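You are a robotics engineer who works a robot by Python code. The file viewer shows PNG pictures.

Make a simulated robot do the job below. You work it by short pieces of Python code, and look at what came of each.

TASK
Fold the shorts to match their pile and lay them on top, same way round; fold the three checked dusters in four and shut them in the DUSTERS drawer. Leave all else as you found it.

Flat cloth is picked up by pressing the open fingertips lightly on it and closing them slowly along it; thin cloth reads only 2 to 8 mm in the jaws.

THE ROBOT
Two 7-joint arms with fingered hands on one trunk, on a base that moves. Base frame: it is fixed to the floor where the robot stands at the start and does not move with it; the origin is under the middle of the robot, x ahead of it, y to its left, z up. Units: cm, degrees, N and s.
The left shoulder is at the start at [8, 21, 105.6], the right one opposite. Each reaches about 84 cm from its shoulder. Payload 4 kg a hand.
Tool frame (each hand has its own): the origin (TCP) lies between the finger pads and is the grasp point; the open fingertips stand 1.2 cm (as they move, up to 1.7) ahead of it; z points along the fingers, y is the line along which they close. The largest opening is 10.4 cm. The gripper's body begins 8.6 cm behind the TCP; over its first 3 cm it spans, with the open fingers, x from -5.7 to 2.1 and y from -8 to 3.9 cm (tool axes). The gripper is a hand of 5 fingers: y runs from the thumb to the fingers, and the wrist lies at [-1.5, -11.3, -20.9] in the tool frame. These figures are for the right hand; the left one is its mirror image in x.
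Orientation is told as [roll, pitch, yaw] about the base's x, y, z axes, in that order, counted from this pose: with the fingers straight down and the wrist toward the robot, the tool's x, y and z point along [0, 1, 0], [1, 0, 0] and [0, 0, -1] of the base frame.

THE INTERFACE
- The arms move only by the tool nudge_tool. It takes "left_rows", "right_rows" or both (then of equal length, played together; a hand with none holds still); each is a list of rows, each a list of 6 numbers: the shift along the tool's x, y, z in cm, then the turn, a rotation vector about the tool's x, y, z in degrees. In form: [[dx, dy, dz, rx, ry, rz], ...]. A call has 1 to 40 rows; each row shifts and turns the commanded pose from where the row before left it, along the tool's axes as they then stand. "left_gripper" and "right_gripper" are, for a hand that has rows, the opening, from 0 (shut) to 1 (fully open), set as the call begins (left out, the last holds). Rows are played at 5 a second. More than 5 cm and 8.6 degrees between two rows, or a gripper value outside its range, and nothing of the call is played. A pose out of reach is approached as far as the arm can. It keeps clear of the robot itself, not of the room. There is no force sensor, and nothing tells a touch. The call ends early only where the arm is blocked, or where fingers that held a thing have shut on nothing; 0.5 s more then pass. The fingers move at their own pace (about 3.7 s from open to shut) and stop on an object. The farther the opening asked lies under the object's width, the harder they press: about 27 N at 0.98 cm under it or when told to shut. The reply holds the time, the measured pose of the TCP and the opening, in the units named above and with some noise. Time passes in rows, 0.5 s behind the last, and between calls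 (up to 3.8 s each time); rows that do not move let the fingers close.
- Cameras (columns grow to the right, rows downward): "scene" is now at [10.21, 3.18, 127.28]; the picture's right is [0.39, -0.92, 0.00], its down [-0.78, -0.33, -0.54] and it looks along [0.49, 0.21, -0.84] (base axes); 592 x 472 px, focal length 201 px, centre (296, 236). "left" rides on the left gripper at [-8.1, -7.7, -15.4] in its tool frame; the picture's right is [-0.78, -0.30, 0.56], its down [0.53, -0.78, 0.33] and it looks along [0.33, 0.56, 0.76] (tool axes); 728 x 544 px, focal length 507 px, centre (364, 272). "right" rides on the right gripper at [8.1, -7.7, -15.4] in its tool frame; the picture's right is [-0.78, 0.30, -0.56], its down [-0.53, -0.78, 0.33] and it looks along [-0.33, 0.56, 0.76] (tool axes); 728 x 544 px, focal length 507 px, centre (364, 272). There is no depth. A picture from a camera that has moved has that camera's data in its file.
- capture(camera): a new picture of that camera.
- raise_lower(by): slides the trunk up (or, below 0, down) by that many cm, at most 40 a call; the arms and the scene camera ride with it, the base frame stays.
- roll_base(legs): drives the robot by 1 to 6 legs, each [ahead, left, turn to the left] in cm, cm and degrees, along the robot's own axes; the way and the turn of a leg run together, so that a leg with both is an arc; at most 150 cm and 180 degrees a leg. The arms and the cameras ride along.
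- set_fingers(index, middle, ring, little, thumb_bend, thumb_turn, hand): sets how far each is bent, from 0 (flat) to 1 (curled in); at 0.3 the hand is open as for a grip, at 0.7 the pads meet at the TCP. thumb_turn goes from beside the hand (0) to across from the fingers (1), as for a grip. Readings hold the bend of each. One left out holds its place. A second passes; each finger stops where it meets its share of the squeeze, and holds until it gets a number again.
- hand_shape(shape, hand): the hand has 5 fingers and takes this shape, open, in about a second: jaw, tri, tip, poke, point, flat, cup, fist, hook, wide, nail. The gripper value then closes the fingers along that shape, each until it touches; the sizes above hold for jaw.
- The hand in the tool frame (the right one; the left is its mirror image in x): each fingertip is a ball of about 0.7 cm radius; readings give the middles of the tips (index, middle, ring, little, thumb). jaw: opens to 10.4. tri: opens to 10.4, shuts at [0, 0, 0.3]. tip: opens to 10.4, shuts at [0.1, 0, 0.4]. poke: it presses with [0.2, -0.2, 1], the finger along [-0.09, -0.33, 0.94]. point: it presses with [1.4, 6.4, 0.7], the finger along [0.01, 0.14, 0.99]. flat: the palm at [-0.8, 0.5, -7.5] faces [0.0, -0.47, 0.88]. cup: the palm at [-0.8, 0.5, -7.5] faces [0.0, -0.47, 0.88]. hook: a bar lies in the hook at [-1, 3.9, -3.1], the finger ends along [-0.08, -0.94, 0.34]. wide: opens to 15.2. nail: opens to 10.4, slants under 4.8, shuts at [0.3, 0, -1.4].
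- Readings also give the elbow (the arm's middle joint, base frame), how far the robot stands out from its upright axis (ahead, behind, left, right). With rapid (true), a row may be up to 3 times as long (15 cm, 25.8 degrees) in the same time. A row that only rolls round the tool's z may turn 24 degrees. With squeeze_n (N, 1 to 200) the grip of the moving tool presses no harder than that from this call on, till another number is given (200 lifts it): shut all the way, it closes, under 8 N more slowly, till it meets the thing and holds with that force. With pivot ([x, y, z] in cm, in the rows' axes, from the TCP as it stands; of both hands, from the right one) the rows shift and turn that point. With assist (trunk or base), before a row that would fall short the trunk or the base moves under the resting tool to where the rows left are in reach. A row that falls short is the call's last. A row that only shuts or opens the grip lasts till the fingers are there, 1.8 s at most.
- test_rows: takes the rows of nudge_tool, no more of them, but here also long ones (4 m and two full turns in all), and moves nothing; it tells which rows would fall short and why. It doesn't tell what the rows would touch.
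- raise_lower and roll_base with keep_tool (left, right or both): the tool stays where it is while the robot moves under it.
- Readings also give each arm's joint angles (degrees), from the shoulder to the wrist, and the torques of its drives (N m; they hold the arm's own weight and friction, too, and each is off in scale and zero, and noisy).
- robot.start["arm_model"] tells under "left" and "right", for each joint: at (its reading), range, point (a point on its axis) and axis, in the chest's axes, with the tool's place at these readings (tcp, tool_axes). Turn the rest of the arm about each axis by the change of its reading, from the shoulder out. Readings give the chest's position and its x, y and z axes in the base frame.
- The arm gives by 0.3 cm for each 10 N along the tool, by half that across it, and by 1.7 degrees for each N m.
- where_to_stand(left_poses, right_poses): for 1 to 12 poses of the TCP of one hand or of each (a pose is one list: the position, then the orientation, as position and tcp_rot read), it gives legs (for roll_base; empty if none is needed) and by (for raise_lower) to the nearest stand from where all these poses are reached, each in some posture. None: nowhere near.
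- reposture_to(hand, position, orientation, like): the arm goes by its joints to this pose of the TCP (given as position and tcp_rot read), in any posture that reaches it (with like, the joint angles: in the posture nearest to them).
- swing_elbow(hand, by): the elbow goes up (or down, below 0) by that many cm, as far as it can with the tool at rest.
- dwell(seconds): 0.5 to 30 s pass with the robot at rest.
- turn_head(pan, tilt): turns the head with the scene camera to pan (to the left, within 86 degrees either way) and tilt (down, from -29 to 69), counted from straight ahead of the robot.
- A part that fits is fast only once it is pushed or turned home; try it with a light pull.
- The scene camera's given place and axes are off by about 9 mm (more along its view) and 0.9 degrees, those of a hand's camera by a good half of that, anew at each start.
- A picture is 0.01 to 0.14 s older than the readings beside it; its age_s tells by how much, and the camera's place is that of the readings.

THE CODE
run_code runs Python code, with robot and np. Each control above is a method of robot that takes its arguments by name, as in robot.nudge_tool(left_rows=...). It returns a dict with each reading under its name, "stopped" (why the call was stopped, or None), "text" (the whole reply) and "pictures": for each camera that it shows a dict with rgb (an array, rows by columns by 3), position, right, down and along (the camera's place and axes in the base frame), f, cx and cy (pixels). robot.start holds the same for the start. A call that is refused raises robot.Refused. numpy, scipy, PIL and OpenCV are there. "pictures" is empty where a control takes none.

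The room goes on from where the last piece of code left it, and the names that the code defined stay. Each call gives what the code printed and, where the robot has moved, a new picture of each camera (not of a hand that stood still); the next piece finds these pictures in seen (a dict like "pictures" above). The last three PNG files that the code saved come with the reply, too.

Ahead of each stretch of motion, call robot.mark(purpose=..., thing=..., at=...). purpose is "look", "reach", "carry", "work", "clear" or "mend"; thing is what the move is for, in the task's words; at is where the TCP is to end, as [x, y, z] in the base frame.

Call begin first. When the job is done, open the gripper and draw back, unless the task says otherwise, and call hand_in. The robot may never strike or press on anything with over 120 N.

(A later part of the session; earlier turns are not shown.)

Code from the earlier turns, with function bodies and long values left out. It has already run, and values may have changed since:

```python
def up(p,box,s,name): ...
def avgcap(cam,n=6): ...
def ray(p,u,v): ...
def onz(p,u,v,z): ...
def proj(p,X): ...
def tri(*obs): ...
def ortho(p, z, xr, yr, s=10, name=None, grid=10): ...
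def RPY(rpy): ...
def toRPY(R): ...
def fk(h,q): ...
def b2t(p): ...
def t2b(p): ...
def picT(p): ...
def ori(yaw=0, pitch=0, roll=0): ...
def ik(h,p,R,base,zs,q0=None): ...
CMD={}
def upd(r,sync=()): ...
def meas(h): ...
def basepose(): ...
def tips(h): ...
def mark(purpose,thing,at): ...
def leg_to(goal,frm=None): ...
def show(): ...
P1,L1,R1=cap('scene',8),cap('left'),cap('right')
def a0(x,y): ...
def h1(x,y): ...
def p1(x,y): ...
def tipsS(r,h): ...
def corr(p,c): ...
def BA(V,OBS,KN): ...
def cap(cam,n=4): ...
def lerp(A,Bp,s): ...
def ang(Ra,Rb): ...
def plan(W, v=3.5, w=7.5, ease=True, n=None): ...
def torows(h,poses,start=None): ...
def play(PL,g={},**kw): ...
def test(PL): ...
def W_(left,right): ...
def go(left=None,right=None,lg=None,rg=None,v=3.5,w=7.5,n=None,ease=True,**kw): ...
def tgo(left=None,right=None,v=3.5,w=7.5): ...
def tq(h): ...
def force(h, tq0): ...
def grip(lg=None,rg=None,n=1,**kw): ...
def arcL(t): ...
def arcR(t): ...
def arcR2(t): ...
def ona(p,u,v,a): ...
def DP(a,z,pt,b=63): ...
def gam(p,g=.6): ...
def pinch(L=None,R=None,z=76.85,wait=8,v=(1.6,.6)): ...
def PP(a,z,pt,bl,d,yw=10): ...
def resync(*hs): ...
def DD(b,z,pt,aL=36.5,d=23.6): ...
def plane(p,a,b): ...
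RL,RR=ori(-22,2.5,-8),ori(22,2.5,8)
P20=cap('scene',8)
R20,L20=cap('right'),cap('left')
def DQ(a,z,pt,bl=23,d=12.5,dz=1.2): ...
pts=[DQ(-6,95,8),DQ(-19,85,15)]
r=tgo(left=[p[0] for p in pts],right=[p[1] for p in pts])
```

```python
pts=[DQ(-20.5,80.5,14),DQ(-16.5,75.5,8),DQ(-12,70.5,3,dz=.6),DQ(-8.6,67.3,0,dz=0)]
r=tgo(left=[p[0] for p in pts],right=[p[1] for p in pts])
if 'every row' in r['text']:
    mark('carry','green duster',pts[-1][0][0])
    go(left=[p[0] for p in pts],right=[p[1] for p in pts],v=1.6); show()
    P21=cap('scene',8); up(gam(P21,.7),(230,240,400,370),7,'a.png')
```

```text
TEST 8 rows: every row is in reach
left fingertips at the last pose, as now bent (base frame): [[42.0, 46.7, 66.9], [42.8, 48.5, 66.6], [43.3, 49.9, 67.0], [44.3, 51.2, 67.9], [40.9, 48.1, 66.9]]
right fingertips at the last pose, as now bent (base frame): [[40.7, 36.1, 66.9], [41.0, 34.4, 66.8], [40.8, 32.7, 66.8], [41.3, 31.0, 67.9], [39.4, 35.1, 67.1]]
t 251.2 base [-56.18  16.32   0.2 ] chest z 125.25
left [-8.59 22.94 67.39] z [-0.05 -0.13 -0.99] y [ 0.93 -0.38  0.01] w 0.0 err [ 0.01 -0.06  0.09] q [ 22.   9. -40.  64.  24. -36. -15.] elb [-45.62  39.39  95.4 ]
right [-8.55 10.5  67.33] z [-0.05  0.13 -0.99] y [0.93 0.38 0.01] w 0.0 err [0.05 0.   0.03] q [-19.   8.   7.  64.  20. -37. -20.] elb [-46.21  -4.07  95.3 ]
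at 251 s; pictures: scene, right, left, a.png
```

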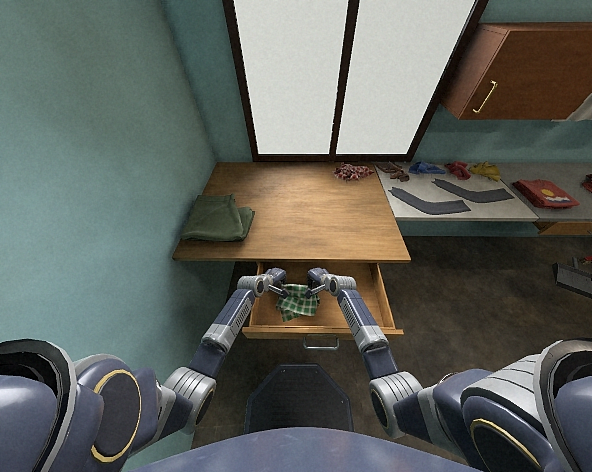

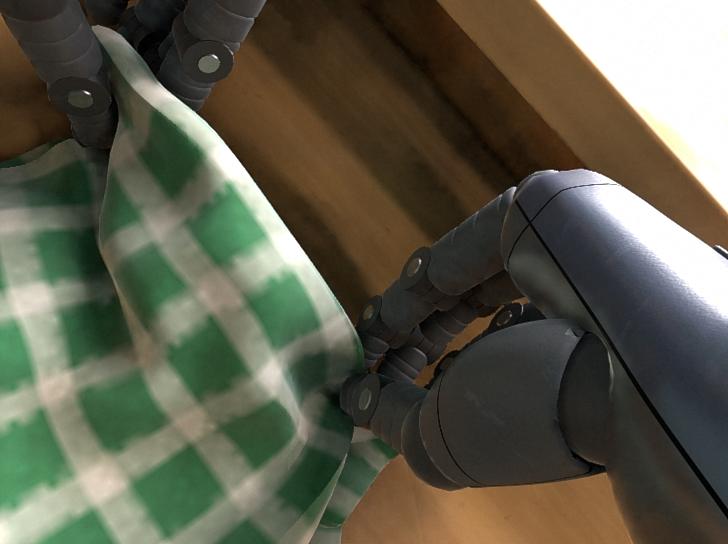

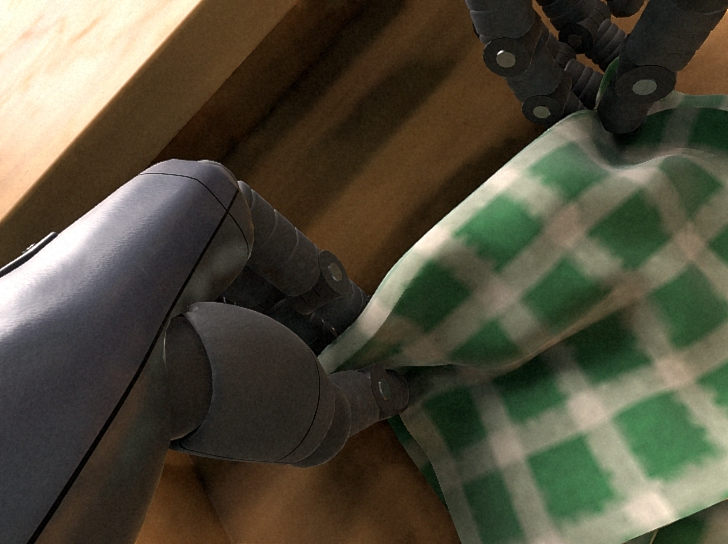

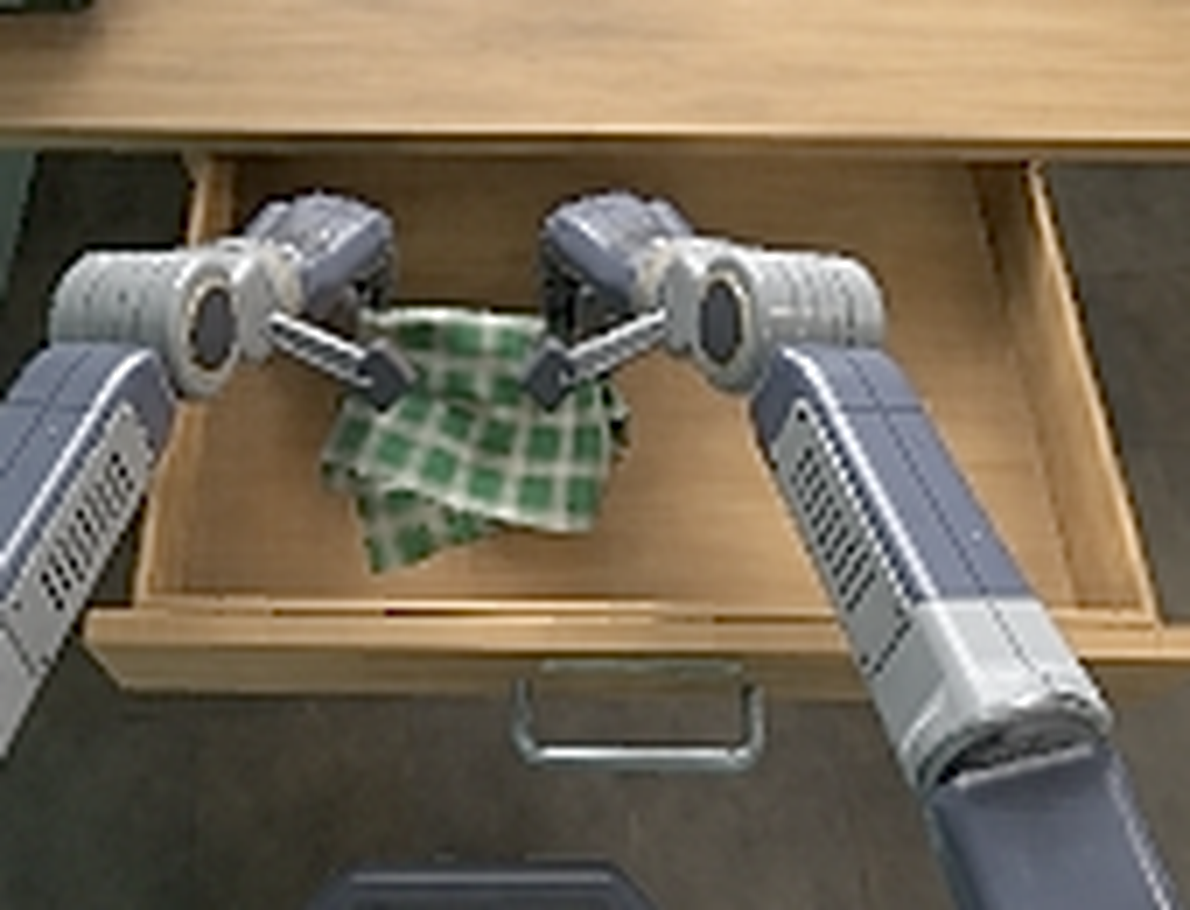

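```python
mark('clear','green duster',(-10,27,84))
go(left=[((-9,23,66.5),ori(-22,0,-8))],right=[((-9,10.5,66.5),ori(22,0,8))],n=1)
grip(.22,.22,n=4)
go(left=[((-9,23,73),ori(-22,0,-8)),((-11,25,78),ori(-25,0,-4)),((-13,32,81),ori(-35,0,0))],right=[((-9,10.5,73),ori(22,0,8)),((-11,8,78),ori(25,0,4)),((-13,0,81),ori(35,0,0))],v=[1.8,2.5,3])
show()
P22,L22,R22=cap('scene',10),cap('left'),cap('right'); ortho(gam(P22,.75),65.3,(-28,3),(-3,34),28,'a.png',grid=5)
```

```text
t 256.2 base [-56.18  16.32   0.2 ] chest z 125.25
left [-13.02  31.97  80.99] z [-0. -0. -1.] y [ 0.82 -0.57  0.  ] w 2.4 err [-0.02 -0.03 -0.01] q [ 34.  -1. -28. 100.  24. -71. -44.] elb [-50.74  36.4   95.3 ]
right [-13.01  -0.03  80.98] z [-0.  0. -1.] y [ 0.82  0.57 -0.  ] w 2.43 err [-0.01 -0.03 -0.02] q [ -9.  -1.  15. 100.  25. -71. -43.] elb [-50.73  -4.95  95.3 ]
at 256 s; pictures: scene, right, left, a.png
```

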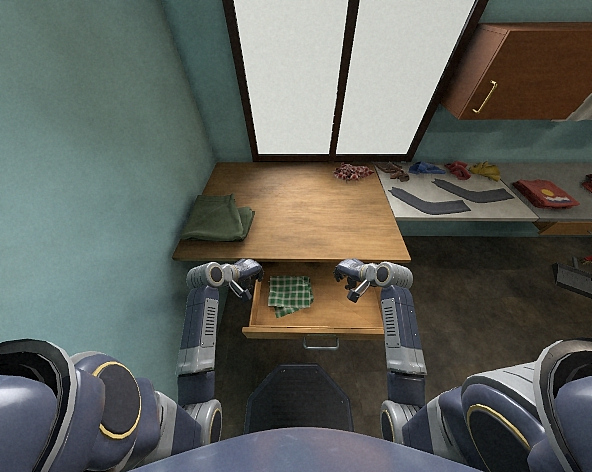

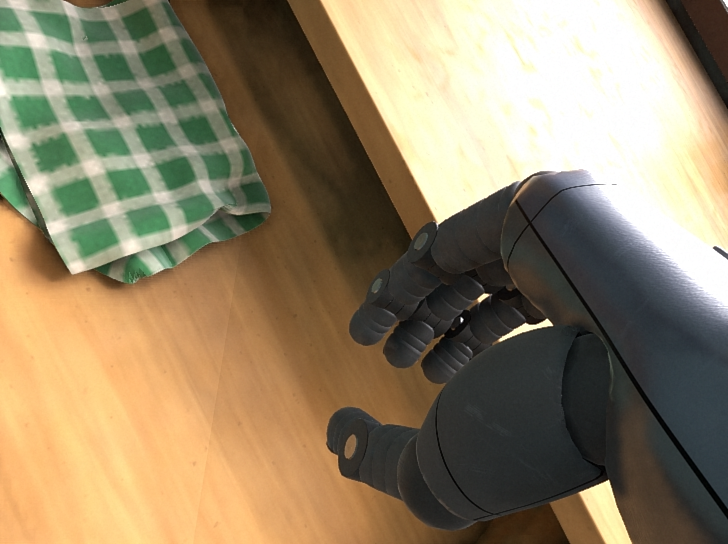

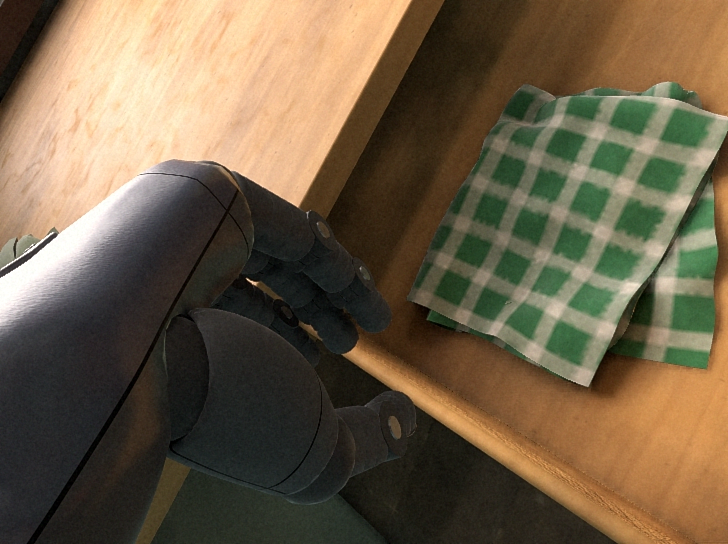

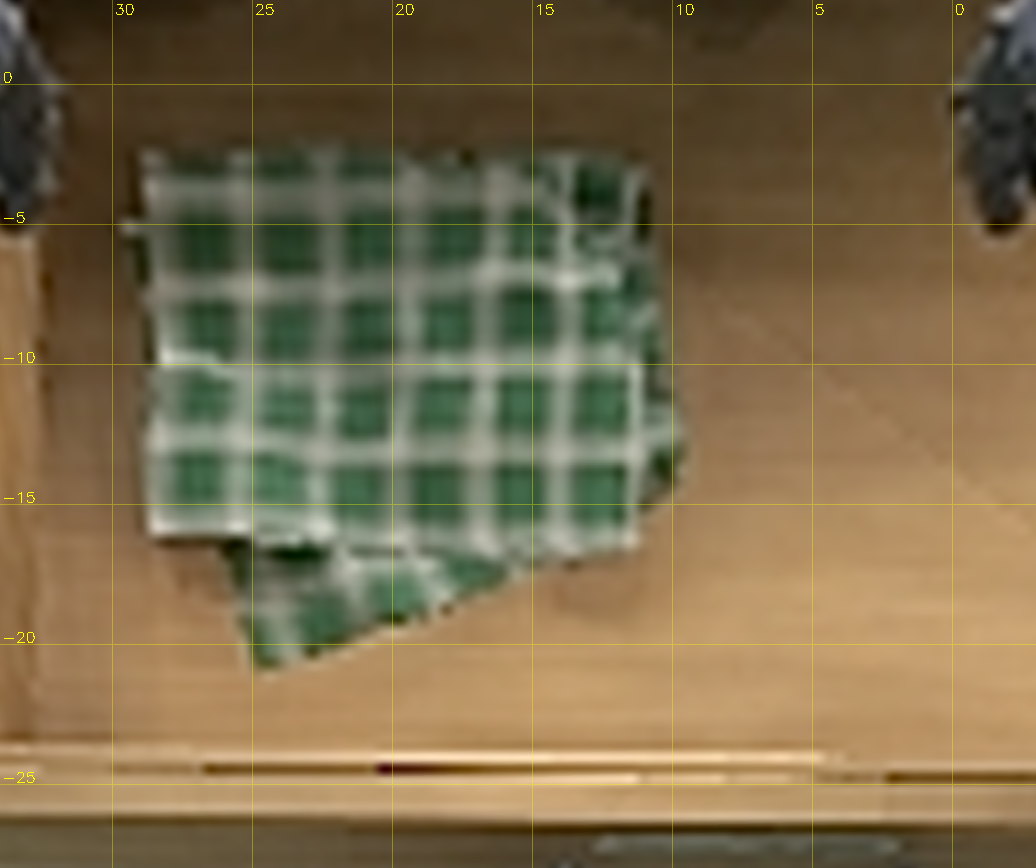

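```python
up(gam(L22,.65),(390,60,728,410),3.6,'a.png'); up(gam(R22,.8),(0,0,300,310),4,'b.png')
def sp(a,b,z=65.3): return tuple(proj(P22,np.array([a,b,z])))
print('top NL',tri((L22,590,387),(P22,*sp(-16.1,28.7))))
print('low NL',tri((L22,709,370),(P22,*sp(-20.9,24.8))))
print('top FL',tri((L22,408,299),(P22,*sp(-2.4,28.9))))
print('top NR',tri((R22,72,274),(P22,*sp(-16.5,11.3))))
print('low NR',tri((R22,131,283),(L22,694,92),(P22,*sp(-14.3,9.6))))
print('FR',tri((R22,270,210),(L22,524,84)))
```

```text
top NL (array([-16.65,  28.56,  66.54]), [0.11, 0.11])
low NL (array([-20.91,  24.94,  64.87]), [0.16, 0.16])
top FL (array([-2.64, 28.77, 65.42]), [0.18, 0.18])
top NR (array([-16.5 ,  11.28,  65.17]), [0.04, 0.04])
low NR (array([-14.16,   9.62,  65.28]), [0.21, 0.08, 0.13])
FR (array([-3.73, 11.05, 66.46]), [0.05, 0.05])
at 256 s; pictures: a.png, b.png
```

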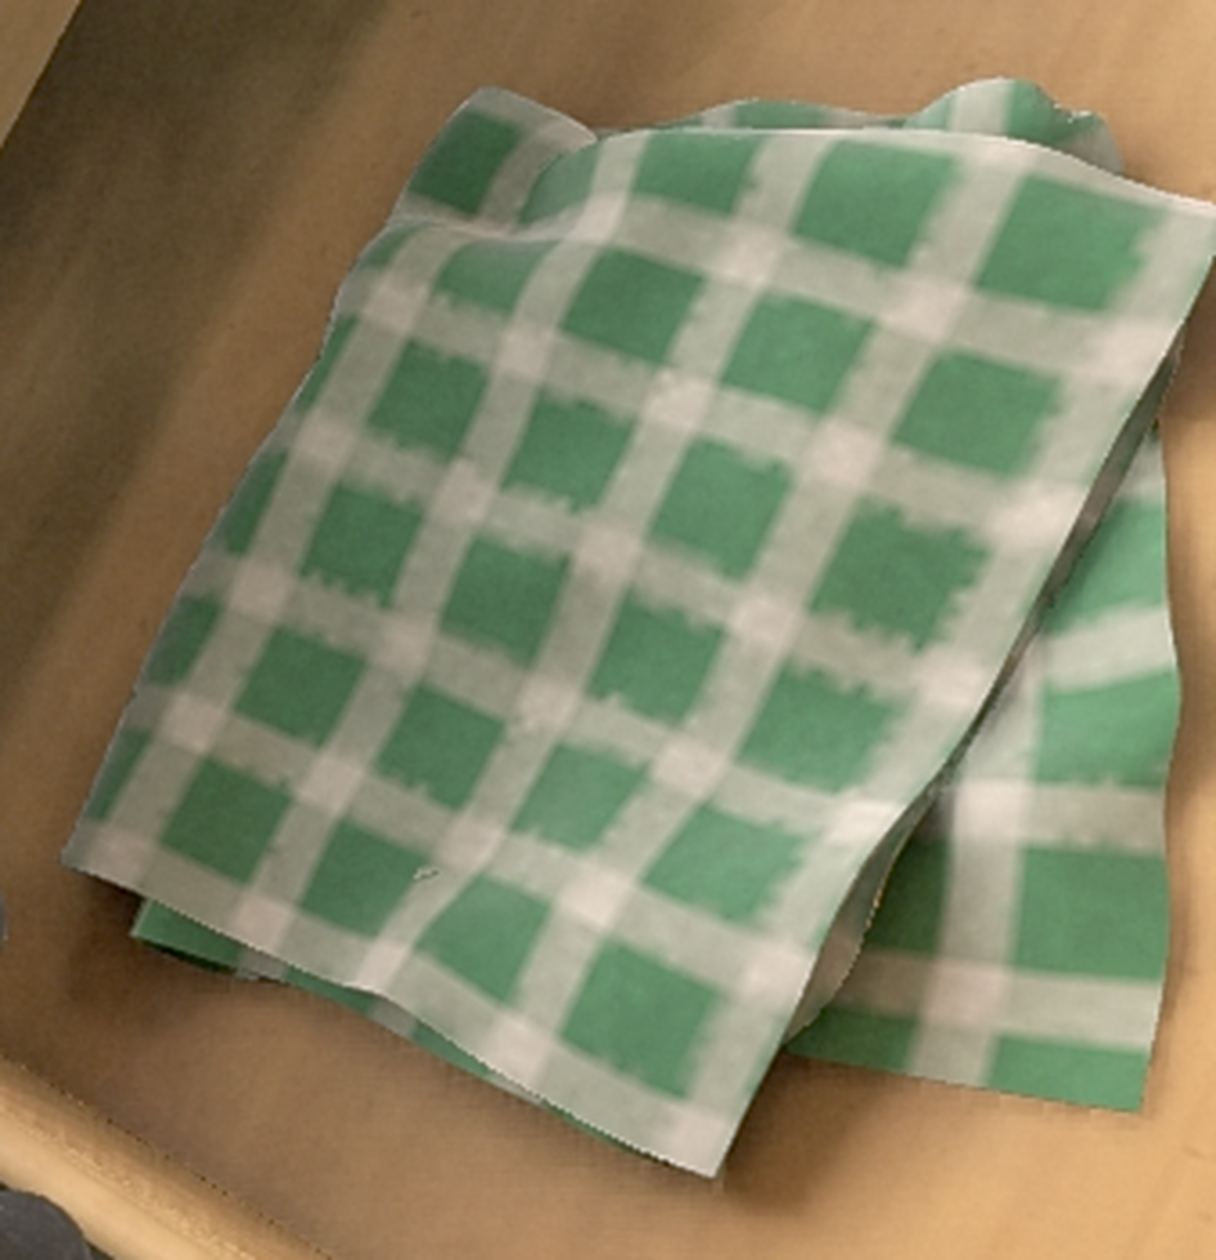

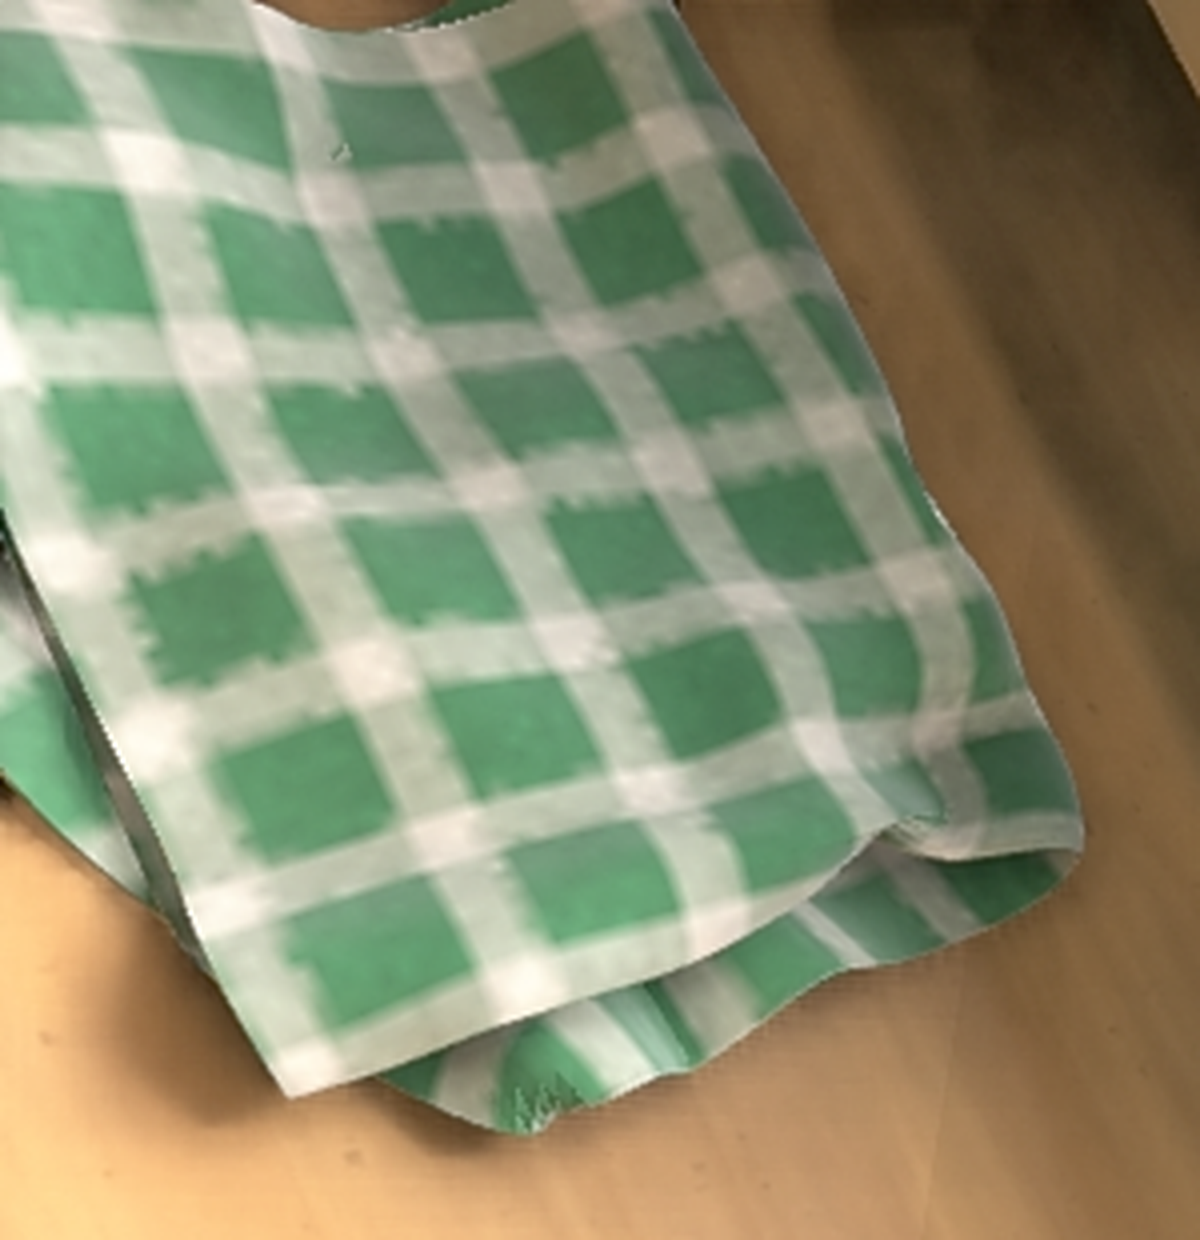

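```python
RP=ori(90,1,-15); LP=ori(-85,-12,0)
WR=[((-9,15,80),ori(75,1,-10)),((-6.3,19.5,70),RP)]; WL=[((-20,30,82),ori(-70,-8)),((-19.2,23.5,76),LP)]
r=tgo(left=WL+[((-19.2,23,65.8),LP)],right=WR+[((-6.3,19.5,66.1),RP)])
```

```text
TEST 13 rows: every row is in reach
left fingertips at the last pose, as now bent (base frame): [[30.7, 47.4, 65.0], [32.4, 47.3, 65.0], [34.1, 47.1, 65.4], [35.6, 46.6, 66.6], [31.5, 51.1, 65.9]]
right fingertips at the last pose, as now bent (base frame): [[43.4, 45.7, 65.6], [45.1, 45.5, 66.0], [46.6, 45.3, 66.9], [47.7, 45.3, 68.4], [43.4, 41.9, 65.8]]
at 256 s; pictures: scene
```

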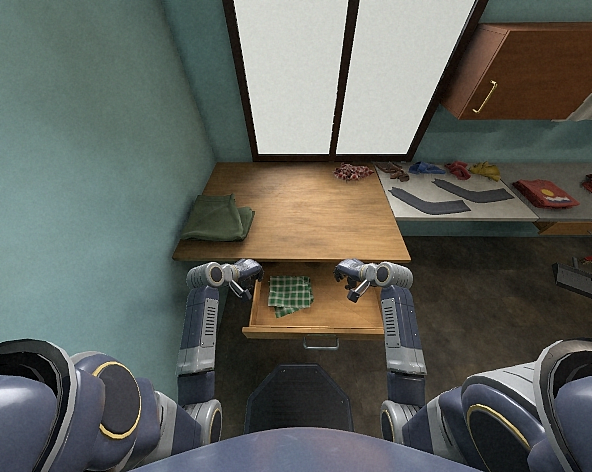

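```python
mark('mend','green duster',(-19.2,23,65.8))
upd(robot.hand_shape(shape='poke',hand='left'))
go(left=WL,right=WR,rg=1.0,v=2.8,w=7)
T0={h:tq(h) for h in('left','right')}
go(left=[((-19.2,23,68),LP),((-19.2,23,65.85),LP)],right=[((-6.3,19.5,67),RP),((-6.3,19.5,66.1),RP)],v=[2,.7])
show()
for h in('left','right'): print(force(h,T0[h]),tips(h)[:,2]-.7)
print(tips('left')[0])
```

```text
t 263.1 base [-56.18  16.32   0.2 ] chest z 125.26
left [-19.25  23.    65.87] z [-0.02  0.21 -0.98] y [ 0.09 -0.97 -0.21] w 0.0 err [-0.05 -0.    0.02] q [ 23.   8. -44.  68.  31. -65. -75.] elb [-46.23  39.4   95.4 ]
right [-6.27 19.6  66.16] z [ 0.26  0.02 -0.97] y [0.   1.   0.02] w 9.75 err [0.03 0.1  0.06] q [ -21.   27.    6.   38.   42.  -48. -103.] elb [-37.13  -0.49  97.7 ]
[ 1.   -1.44 -1.74] [64.88 69.91 70.7  71.39 69.26]
[ 1.64  1.66 -1.38] [65.1  65.48 66.28 68.48 65.27]
[-19.43  22.97  65.58]
at 263 s; pictures: scene, right, left
```

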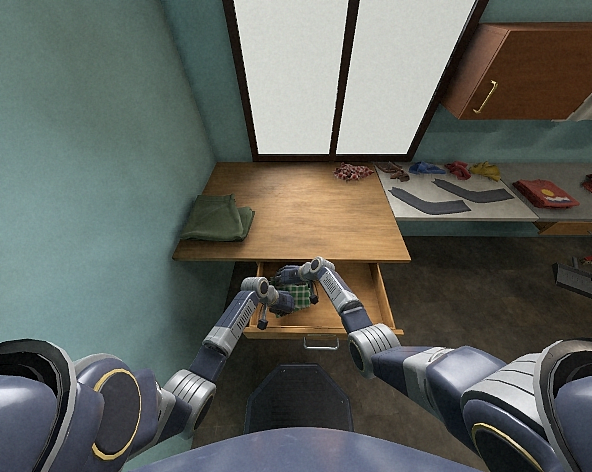

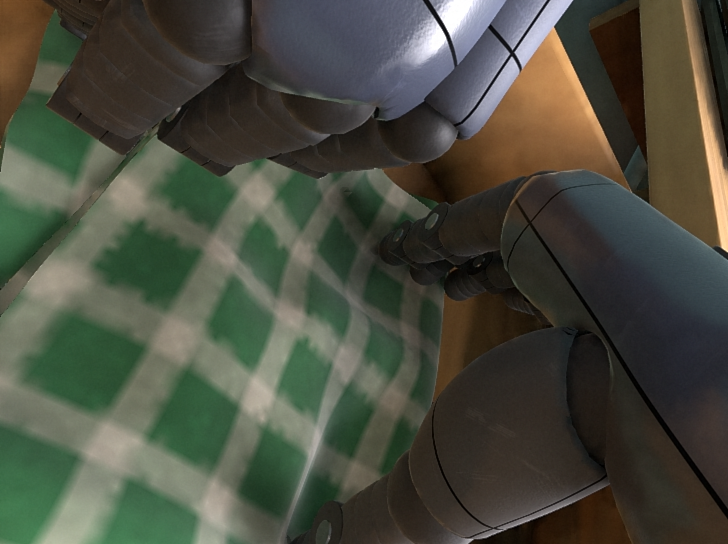

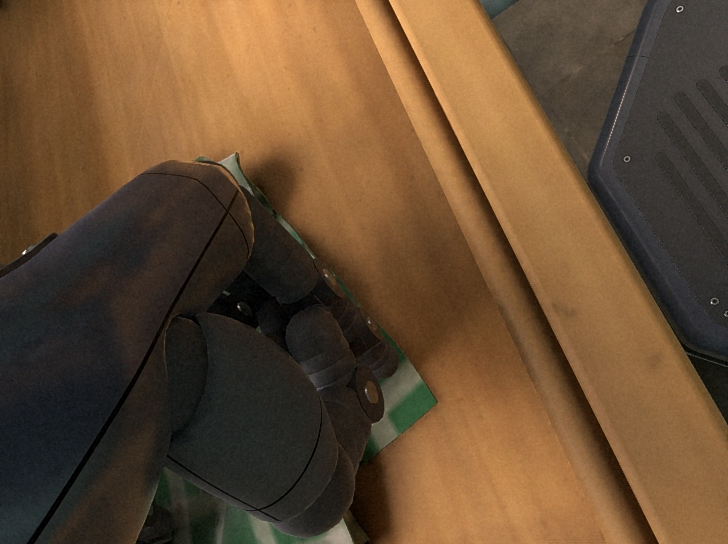

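```python
def feel(hs,step=.25,nmax=6,thr=.12):
    base={h:0.03 for h in hs}; act=list(hs)
    for i in range(nmax):
        play({h:[(CMD[h][0]-[0,0,step],CMD[h][1])] for h in act})
        for h in list(act):
            e=meas(h)[0][2]-CMD[h][0][2]
            print(h,'cmd',round(CMD[h][0][2],2),'err',round(e,2),'F',force(h,T0[h]),'tip',(tips(h)[:,2]-.7).min().round(2))
            if e>base[h]+thr: act.remove(h)
        if not act: break
feel(['left','right'],step=.3)
```

```text
left cmd 65.55 err 0.07 F [ 0.36 -1.08 -0.92] tip 64.63
right cmd 65.8 err 0.0 F [ 1.47  2.14 -2.03] tip 64.75
left cmd 65.25 err 0.21 F [ 0.6  -2.04  2.9 ] tip 64.46
right cmd 65.5 err 0.12 F [-0.77 -0.08  2.3 ] tip 64.63
right cmd 65.2 err 0.34 F [-1.47 -0.44  7.27] tip 64.54
at 268 s; pictures: scene, right, left
```

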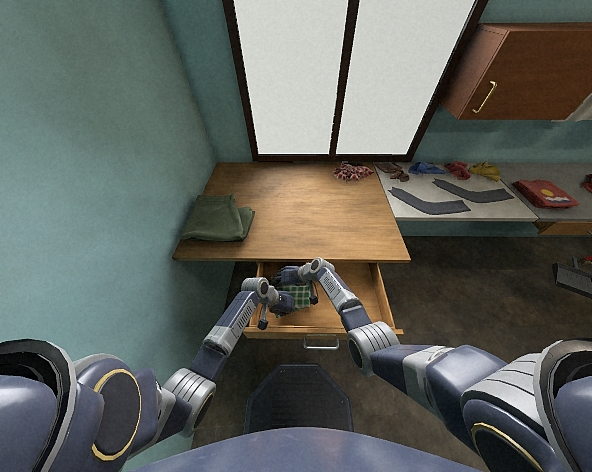

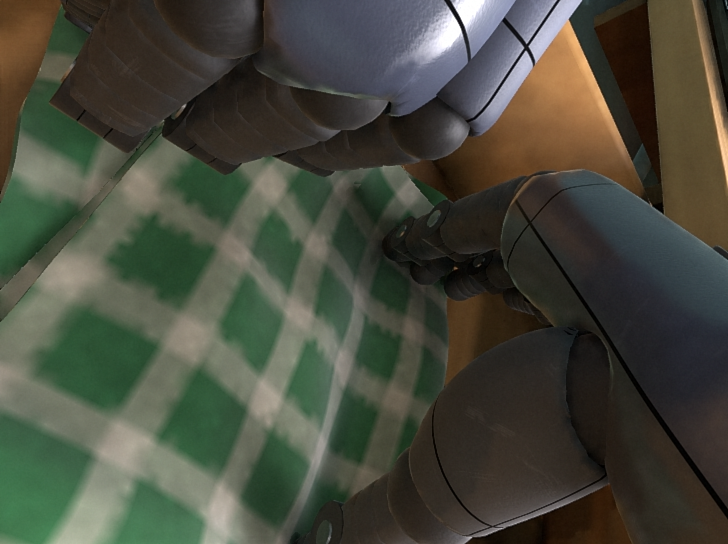

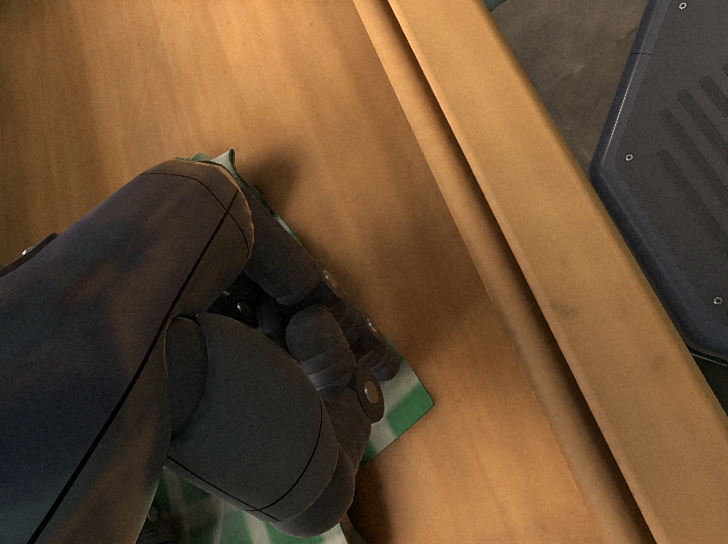

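```python
mark('mend','green duster',(-18.7,26.7,65.25))
go(left=[((-18.7,26.7,65.25),LP)],v=.7); print(force('left',T0['left']))
mark('clear','green duster',(-16,33,81))
go(left=[((-18.7,26.7,72),LP),((-18,28,78),ori(-70,-6)),((-15,33,81),ori(-45,0))],right=[((-7,19.5,72),RP),((-9,14,78),ori(70,0,-8)),((-13,2,81),ori(45,0))],v=[1.8,2.8,3.2],w=8)
show()
P22,L22,R22=cap('scene',10),cap('left'),cap('right'); ortho(gam(P22,.75),65.3,(-28,3),(-3,34),28,'a.png',grid=5)
```

```text
[-0.22 -2.18  4.69]
t 272.6 base [-56.18  16.32   0.2 ] chest z 125.26
left [-14.98  33.    81.09] z [-0. -0. -1.] y [ 0.71 -0.71 -0.  ] w 0.0 err [ 0.02 -0.    0.09] q [ 39.  -1. -27. 100.  30. -79. -57.] elb [-50.81  36.19  95.3 ]
right [-13.02   2.02  81.  ] z [ 0.  0. -1.] y [0.71 0.71 0.01] w 9.88 err [-0.02  0.02  0.  ] q [-10.   1.  15.  98.  28. -75. -51.] elb [-49.44  -4.76  95.2 ]
at 273 s; pictures: scene, right, left, a.png
```

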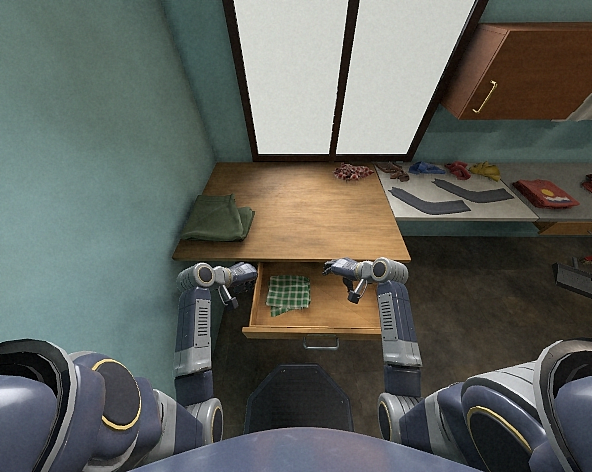

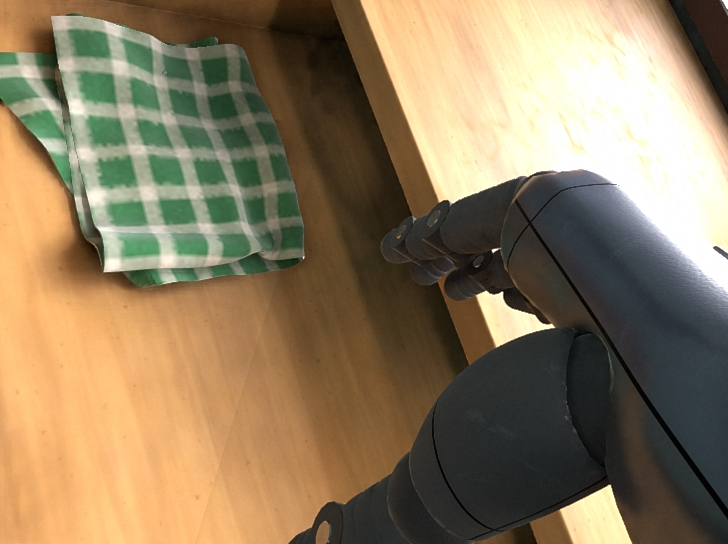

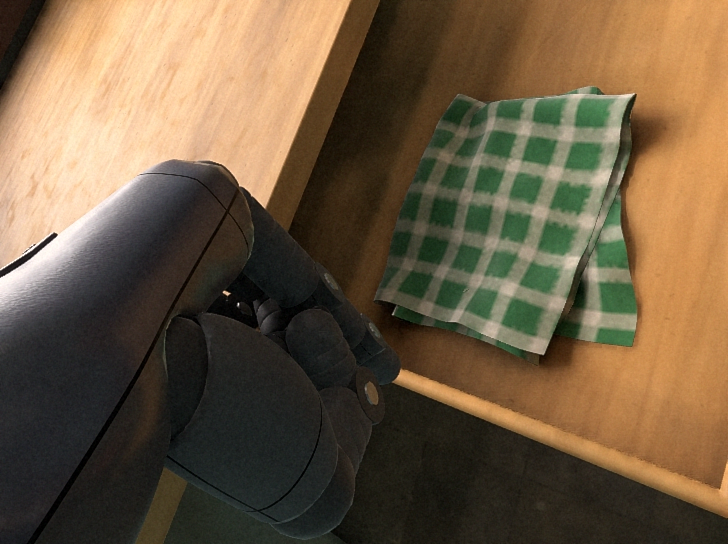

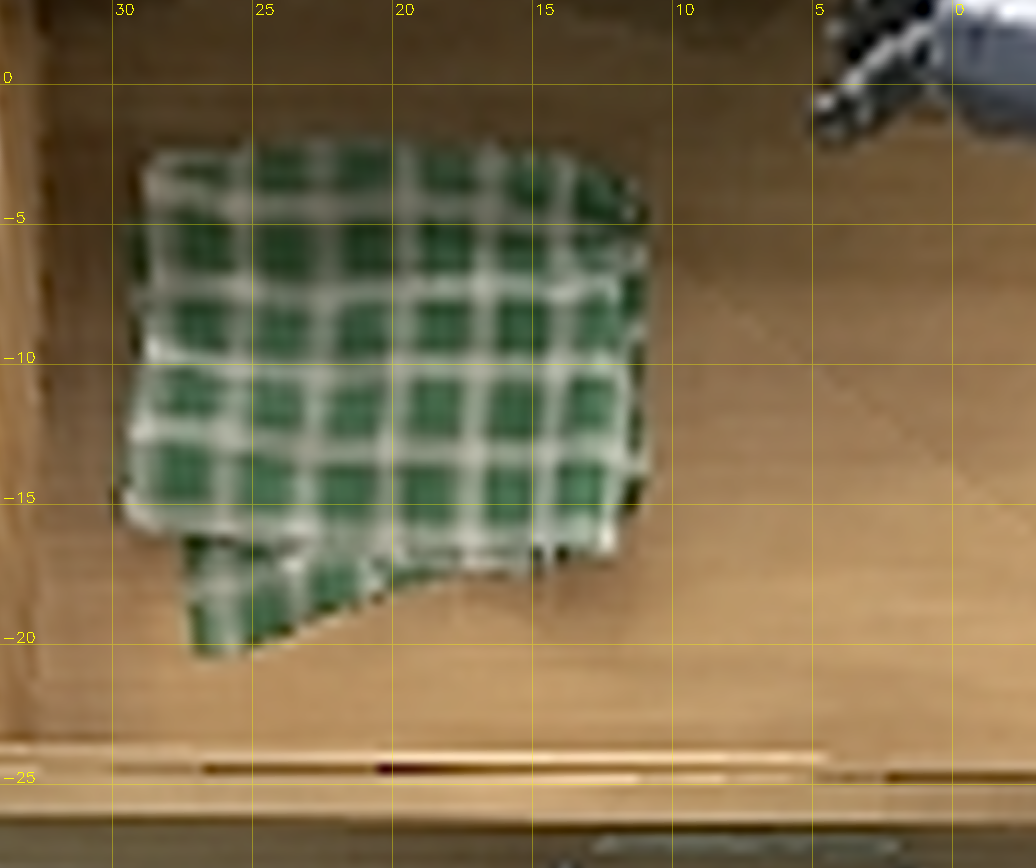

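```python
c=onz(L22,633,346,64.7); print(c)
s=np.array([c[0]+1.0,c[1]-1.0]); e=s+[2.7,.9]
off=LP@np.array([-.2,-.2,0.3]); print(off)
mark('mend','green duster',(e[0],e[1],65.3))
go(left=[((s[0]+.2,s[1]+1,77),ori(-78,-10)),((s[0]+.2,s[1],68),LP),((s[0]+.2,s[1],65.3),LP),((e[0]+.2,e[1],65.3),LP)],v=[3,2.5,.9,.7])
mark('clear','green duster',(-15,33,83))
go(left=[((e[0]-.3,e[1],69),LP),((-17,28,78),ori(-70,-6)),((-14,32,83),ori(-40,0))],v=[1.5,2.8,3.2],w=8)
P22,L22=cap('scene',10),cap('left'); ortho(gam(P22,.75),65.3,(-28,3),(-3,34),28,'a.png',grid=5)
```

```text
[-20.38  27.29  64.7 ]
[-0.22  0.24 -0.25]
at 279 s; pictures: scene, left, a.png
```

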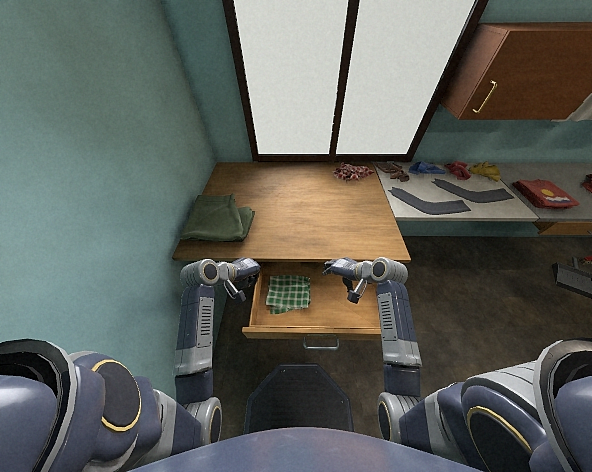

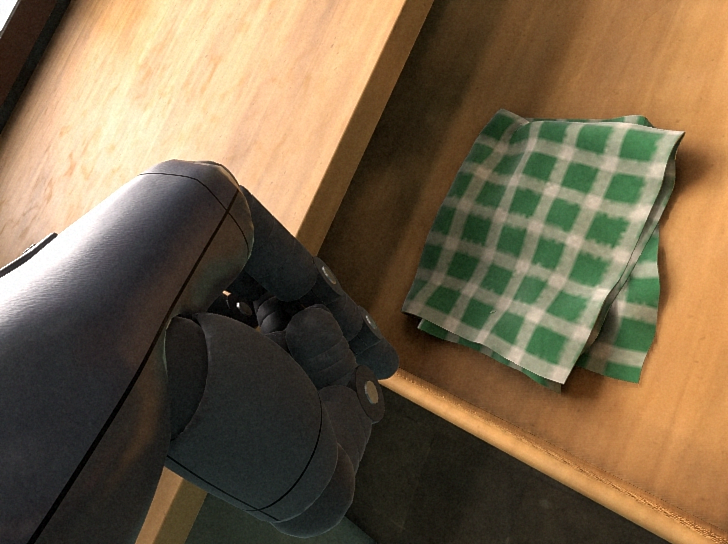

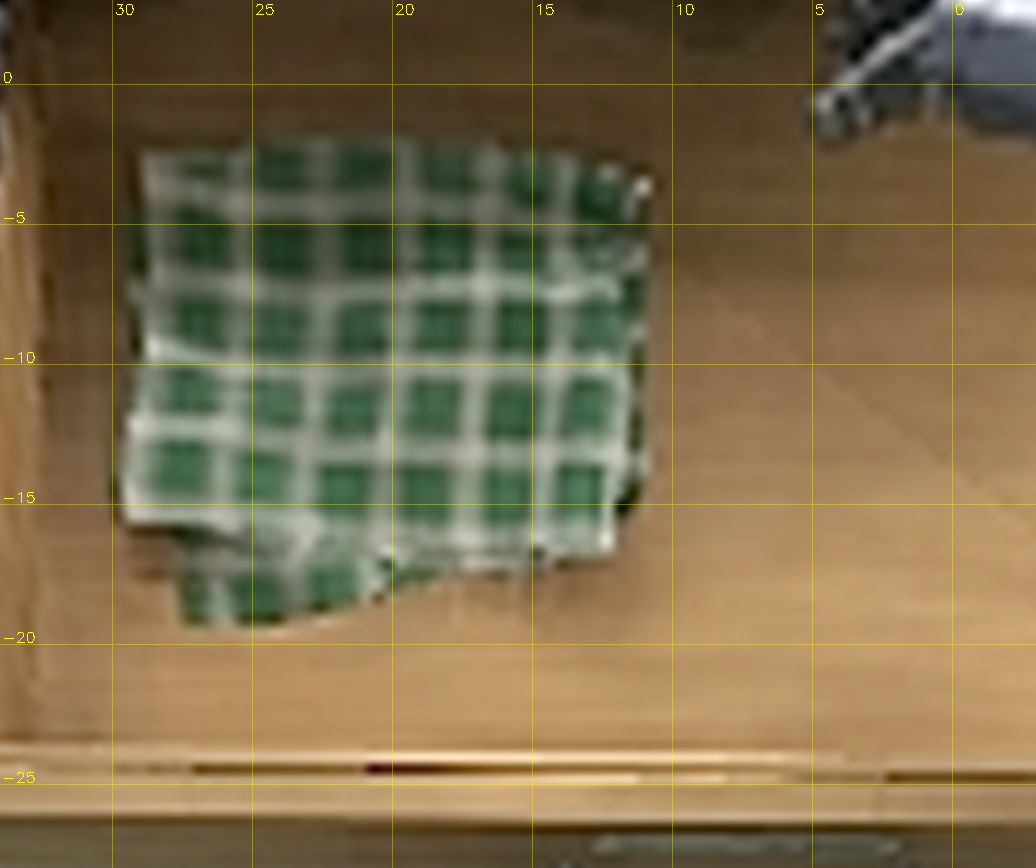

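```python
mark('reach','red duster',(45,-15,93))
upd(robot.hand_shape(shape='jaw',hand='left'))
WL=[((-4,32,103),ori(-12,20))]; WR=[((-4,1,103),ori(12,20))]
r=tgo(left=WL,right=WR)
if 'every row' in r['text']:
    go(left=WL,right=WR,lg=.4,rg=.4)
    m1=(-52,-42,10); g=(-13,-50,25)
    r=upd(robot.roll_base(legs=[leg_to(m1),leg_to(g,m1)]))
    upd(robot.raise_lower(by=-10)); resync(); show()
```

```text
TEST 8 rows: every row is in reach
left fingertips at the last pose, as now bent (base frame): [[52.8, 53.3, 104.7], [53.5, 54.8, 104.6], [53.8, 56.4, 105.0], [53.5, 58.2, 106.5], [42.7, 57.7, 100.8]]
right fingertips at the last pose, as now bent (base frame): [[48.7, 26.1, 104.7], [48.9, 24.4, 104.6], [48.8, 22.7, 105.0], [48.1, 21.1, 106.7], [37.6, 24.8, 100.7]]
t 290.3 base [-12.92 -50.08  25.  ] chest z 115.28
left [ 27.54 -13.9   93.09] z [ 0.33  0.07 -0.94] y [0.92 0.21 0.34] w 4.27 err [0. 0. 0.] q [ 29.  21. -33. 118.  15. -77.   1.] elb [-10.27 -19.94  86.7 ]
right [ 40.55 -41.95  93.1 ] z [ 0.27  0.21 -0.94] y [0.75 0.56 0.34] w 4.21 err [0. 0. 0.] q [-14.  18.  14. 118.   7. -80. -11.] elb [  8.6 -60.9  86.2]
at 290 s; pictures: scene, right, left
```

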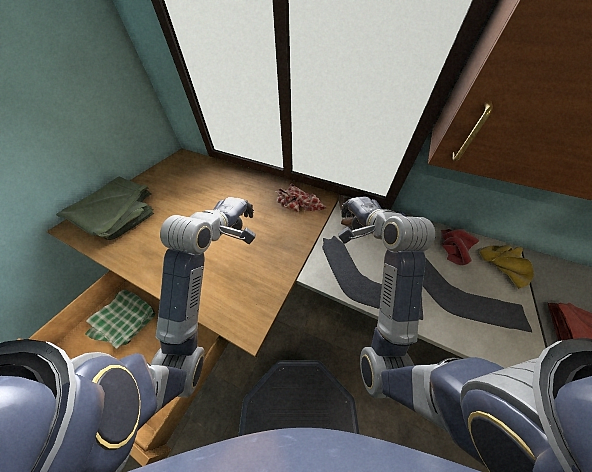

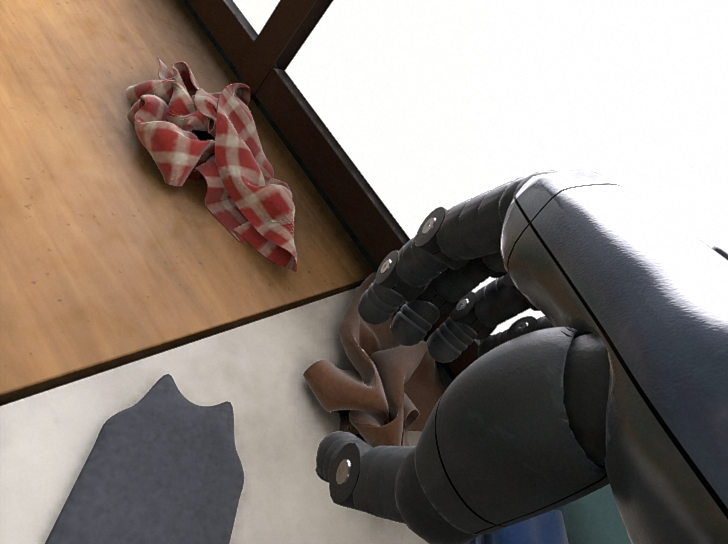

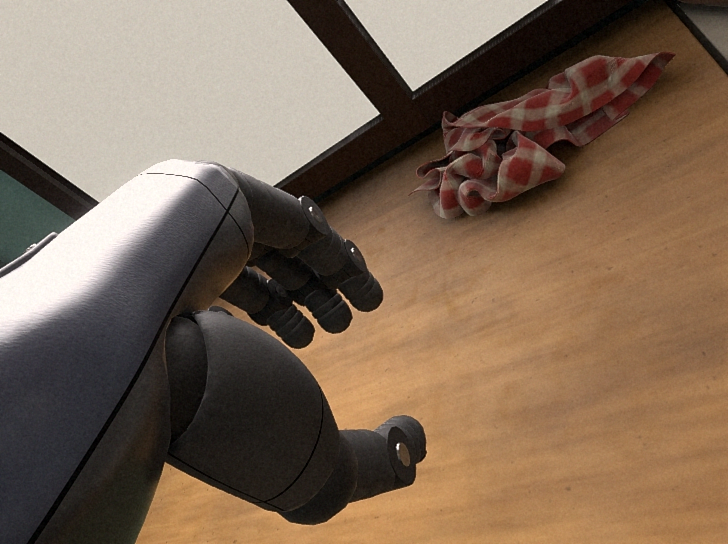

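```python
L23,R23,P23=cap('left',10),cap('right',10),cap('scene',8)
up(gam(L23,.6),(395,35,695,235),4.8,'a.png'); up(gam(R23,.7),(110,45,320,285),5,'b.png')
up(gam(R1,.8),(330,0,530,130),6,'c.png')
```

```text
at 290 s; pictures: a.png, b.png, c.png
```

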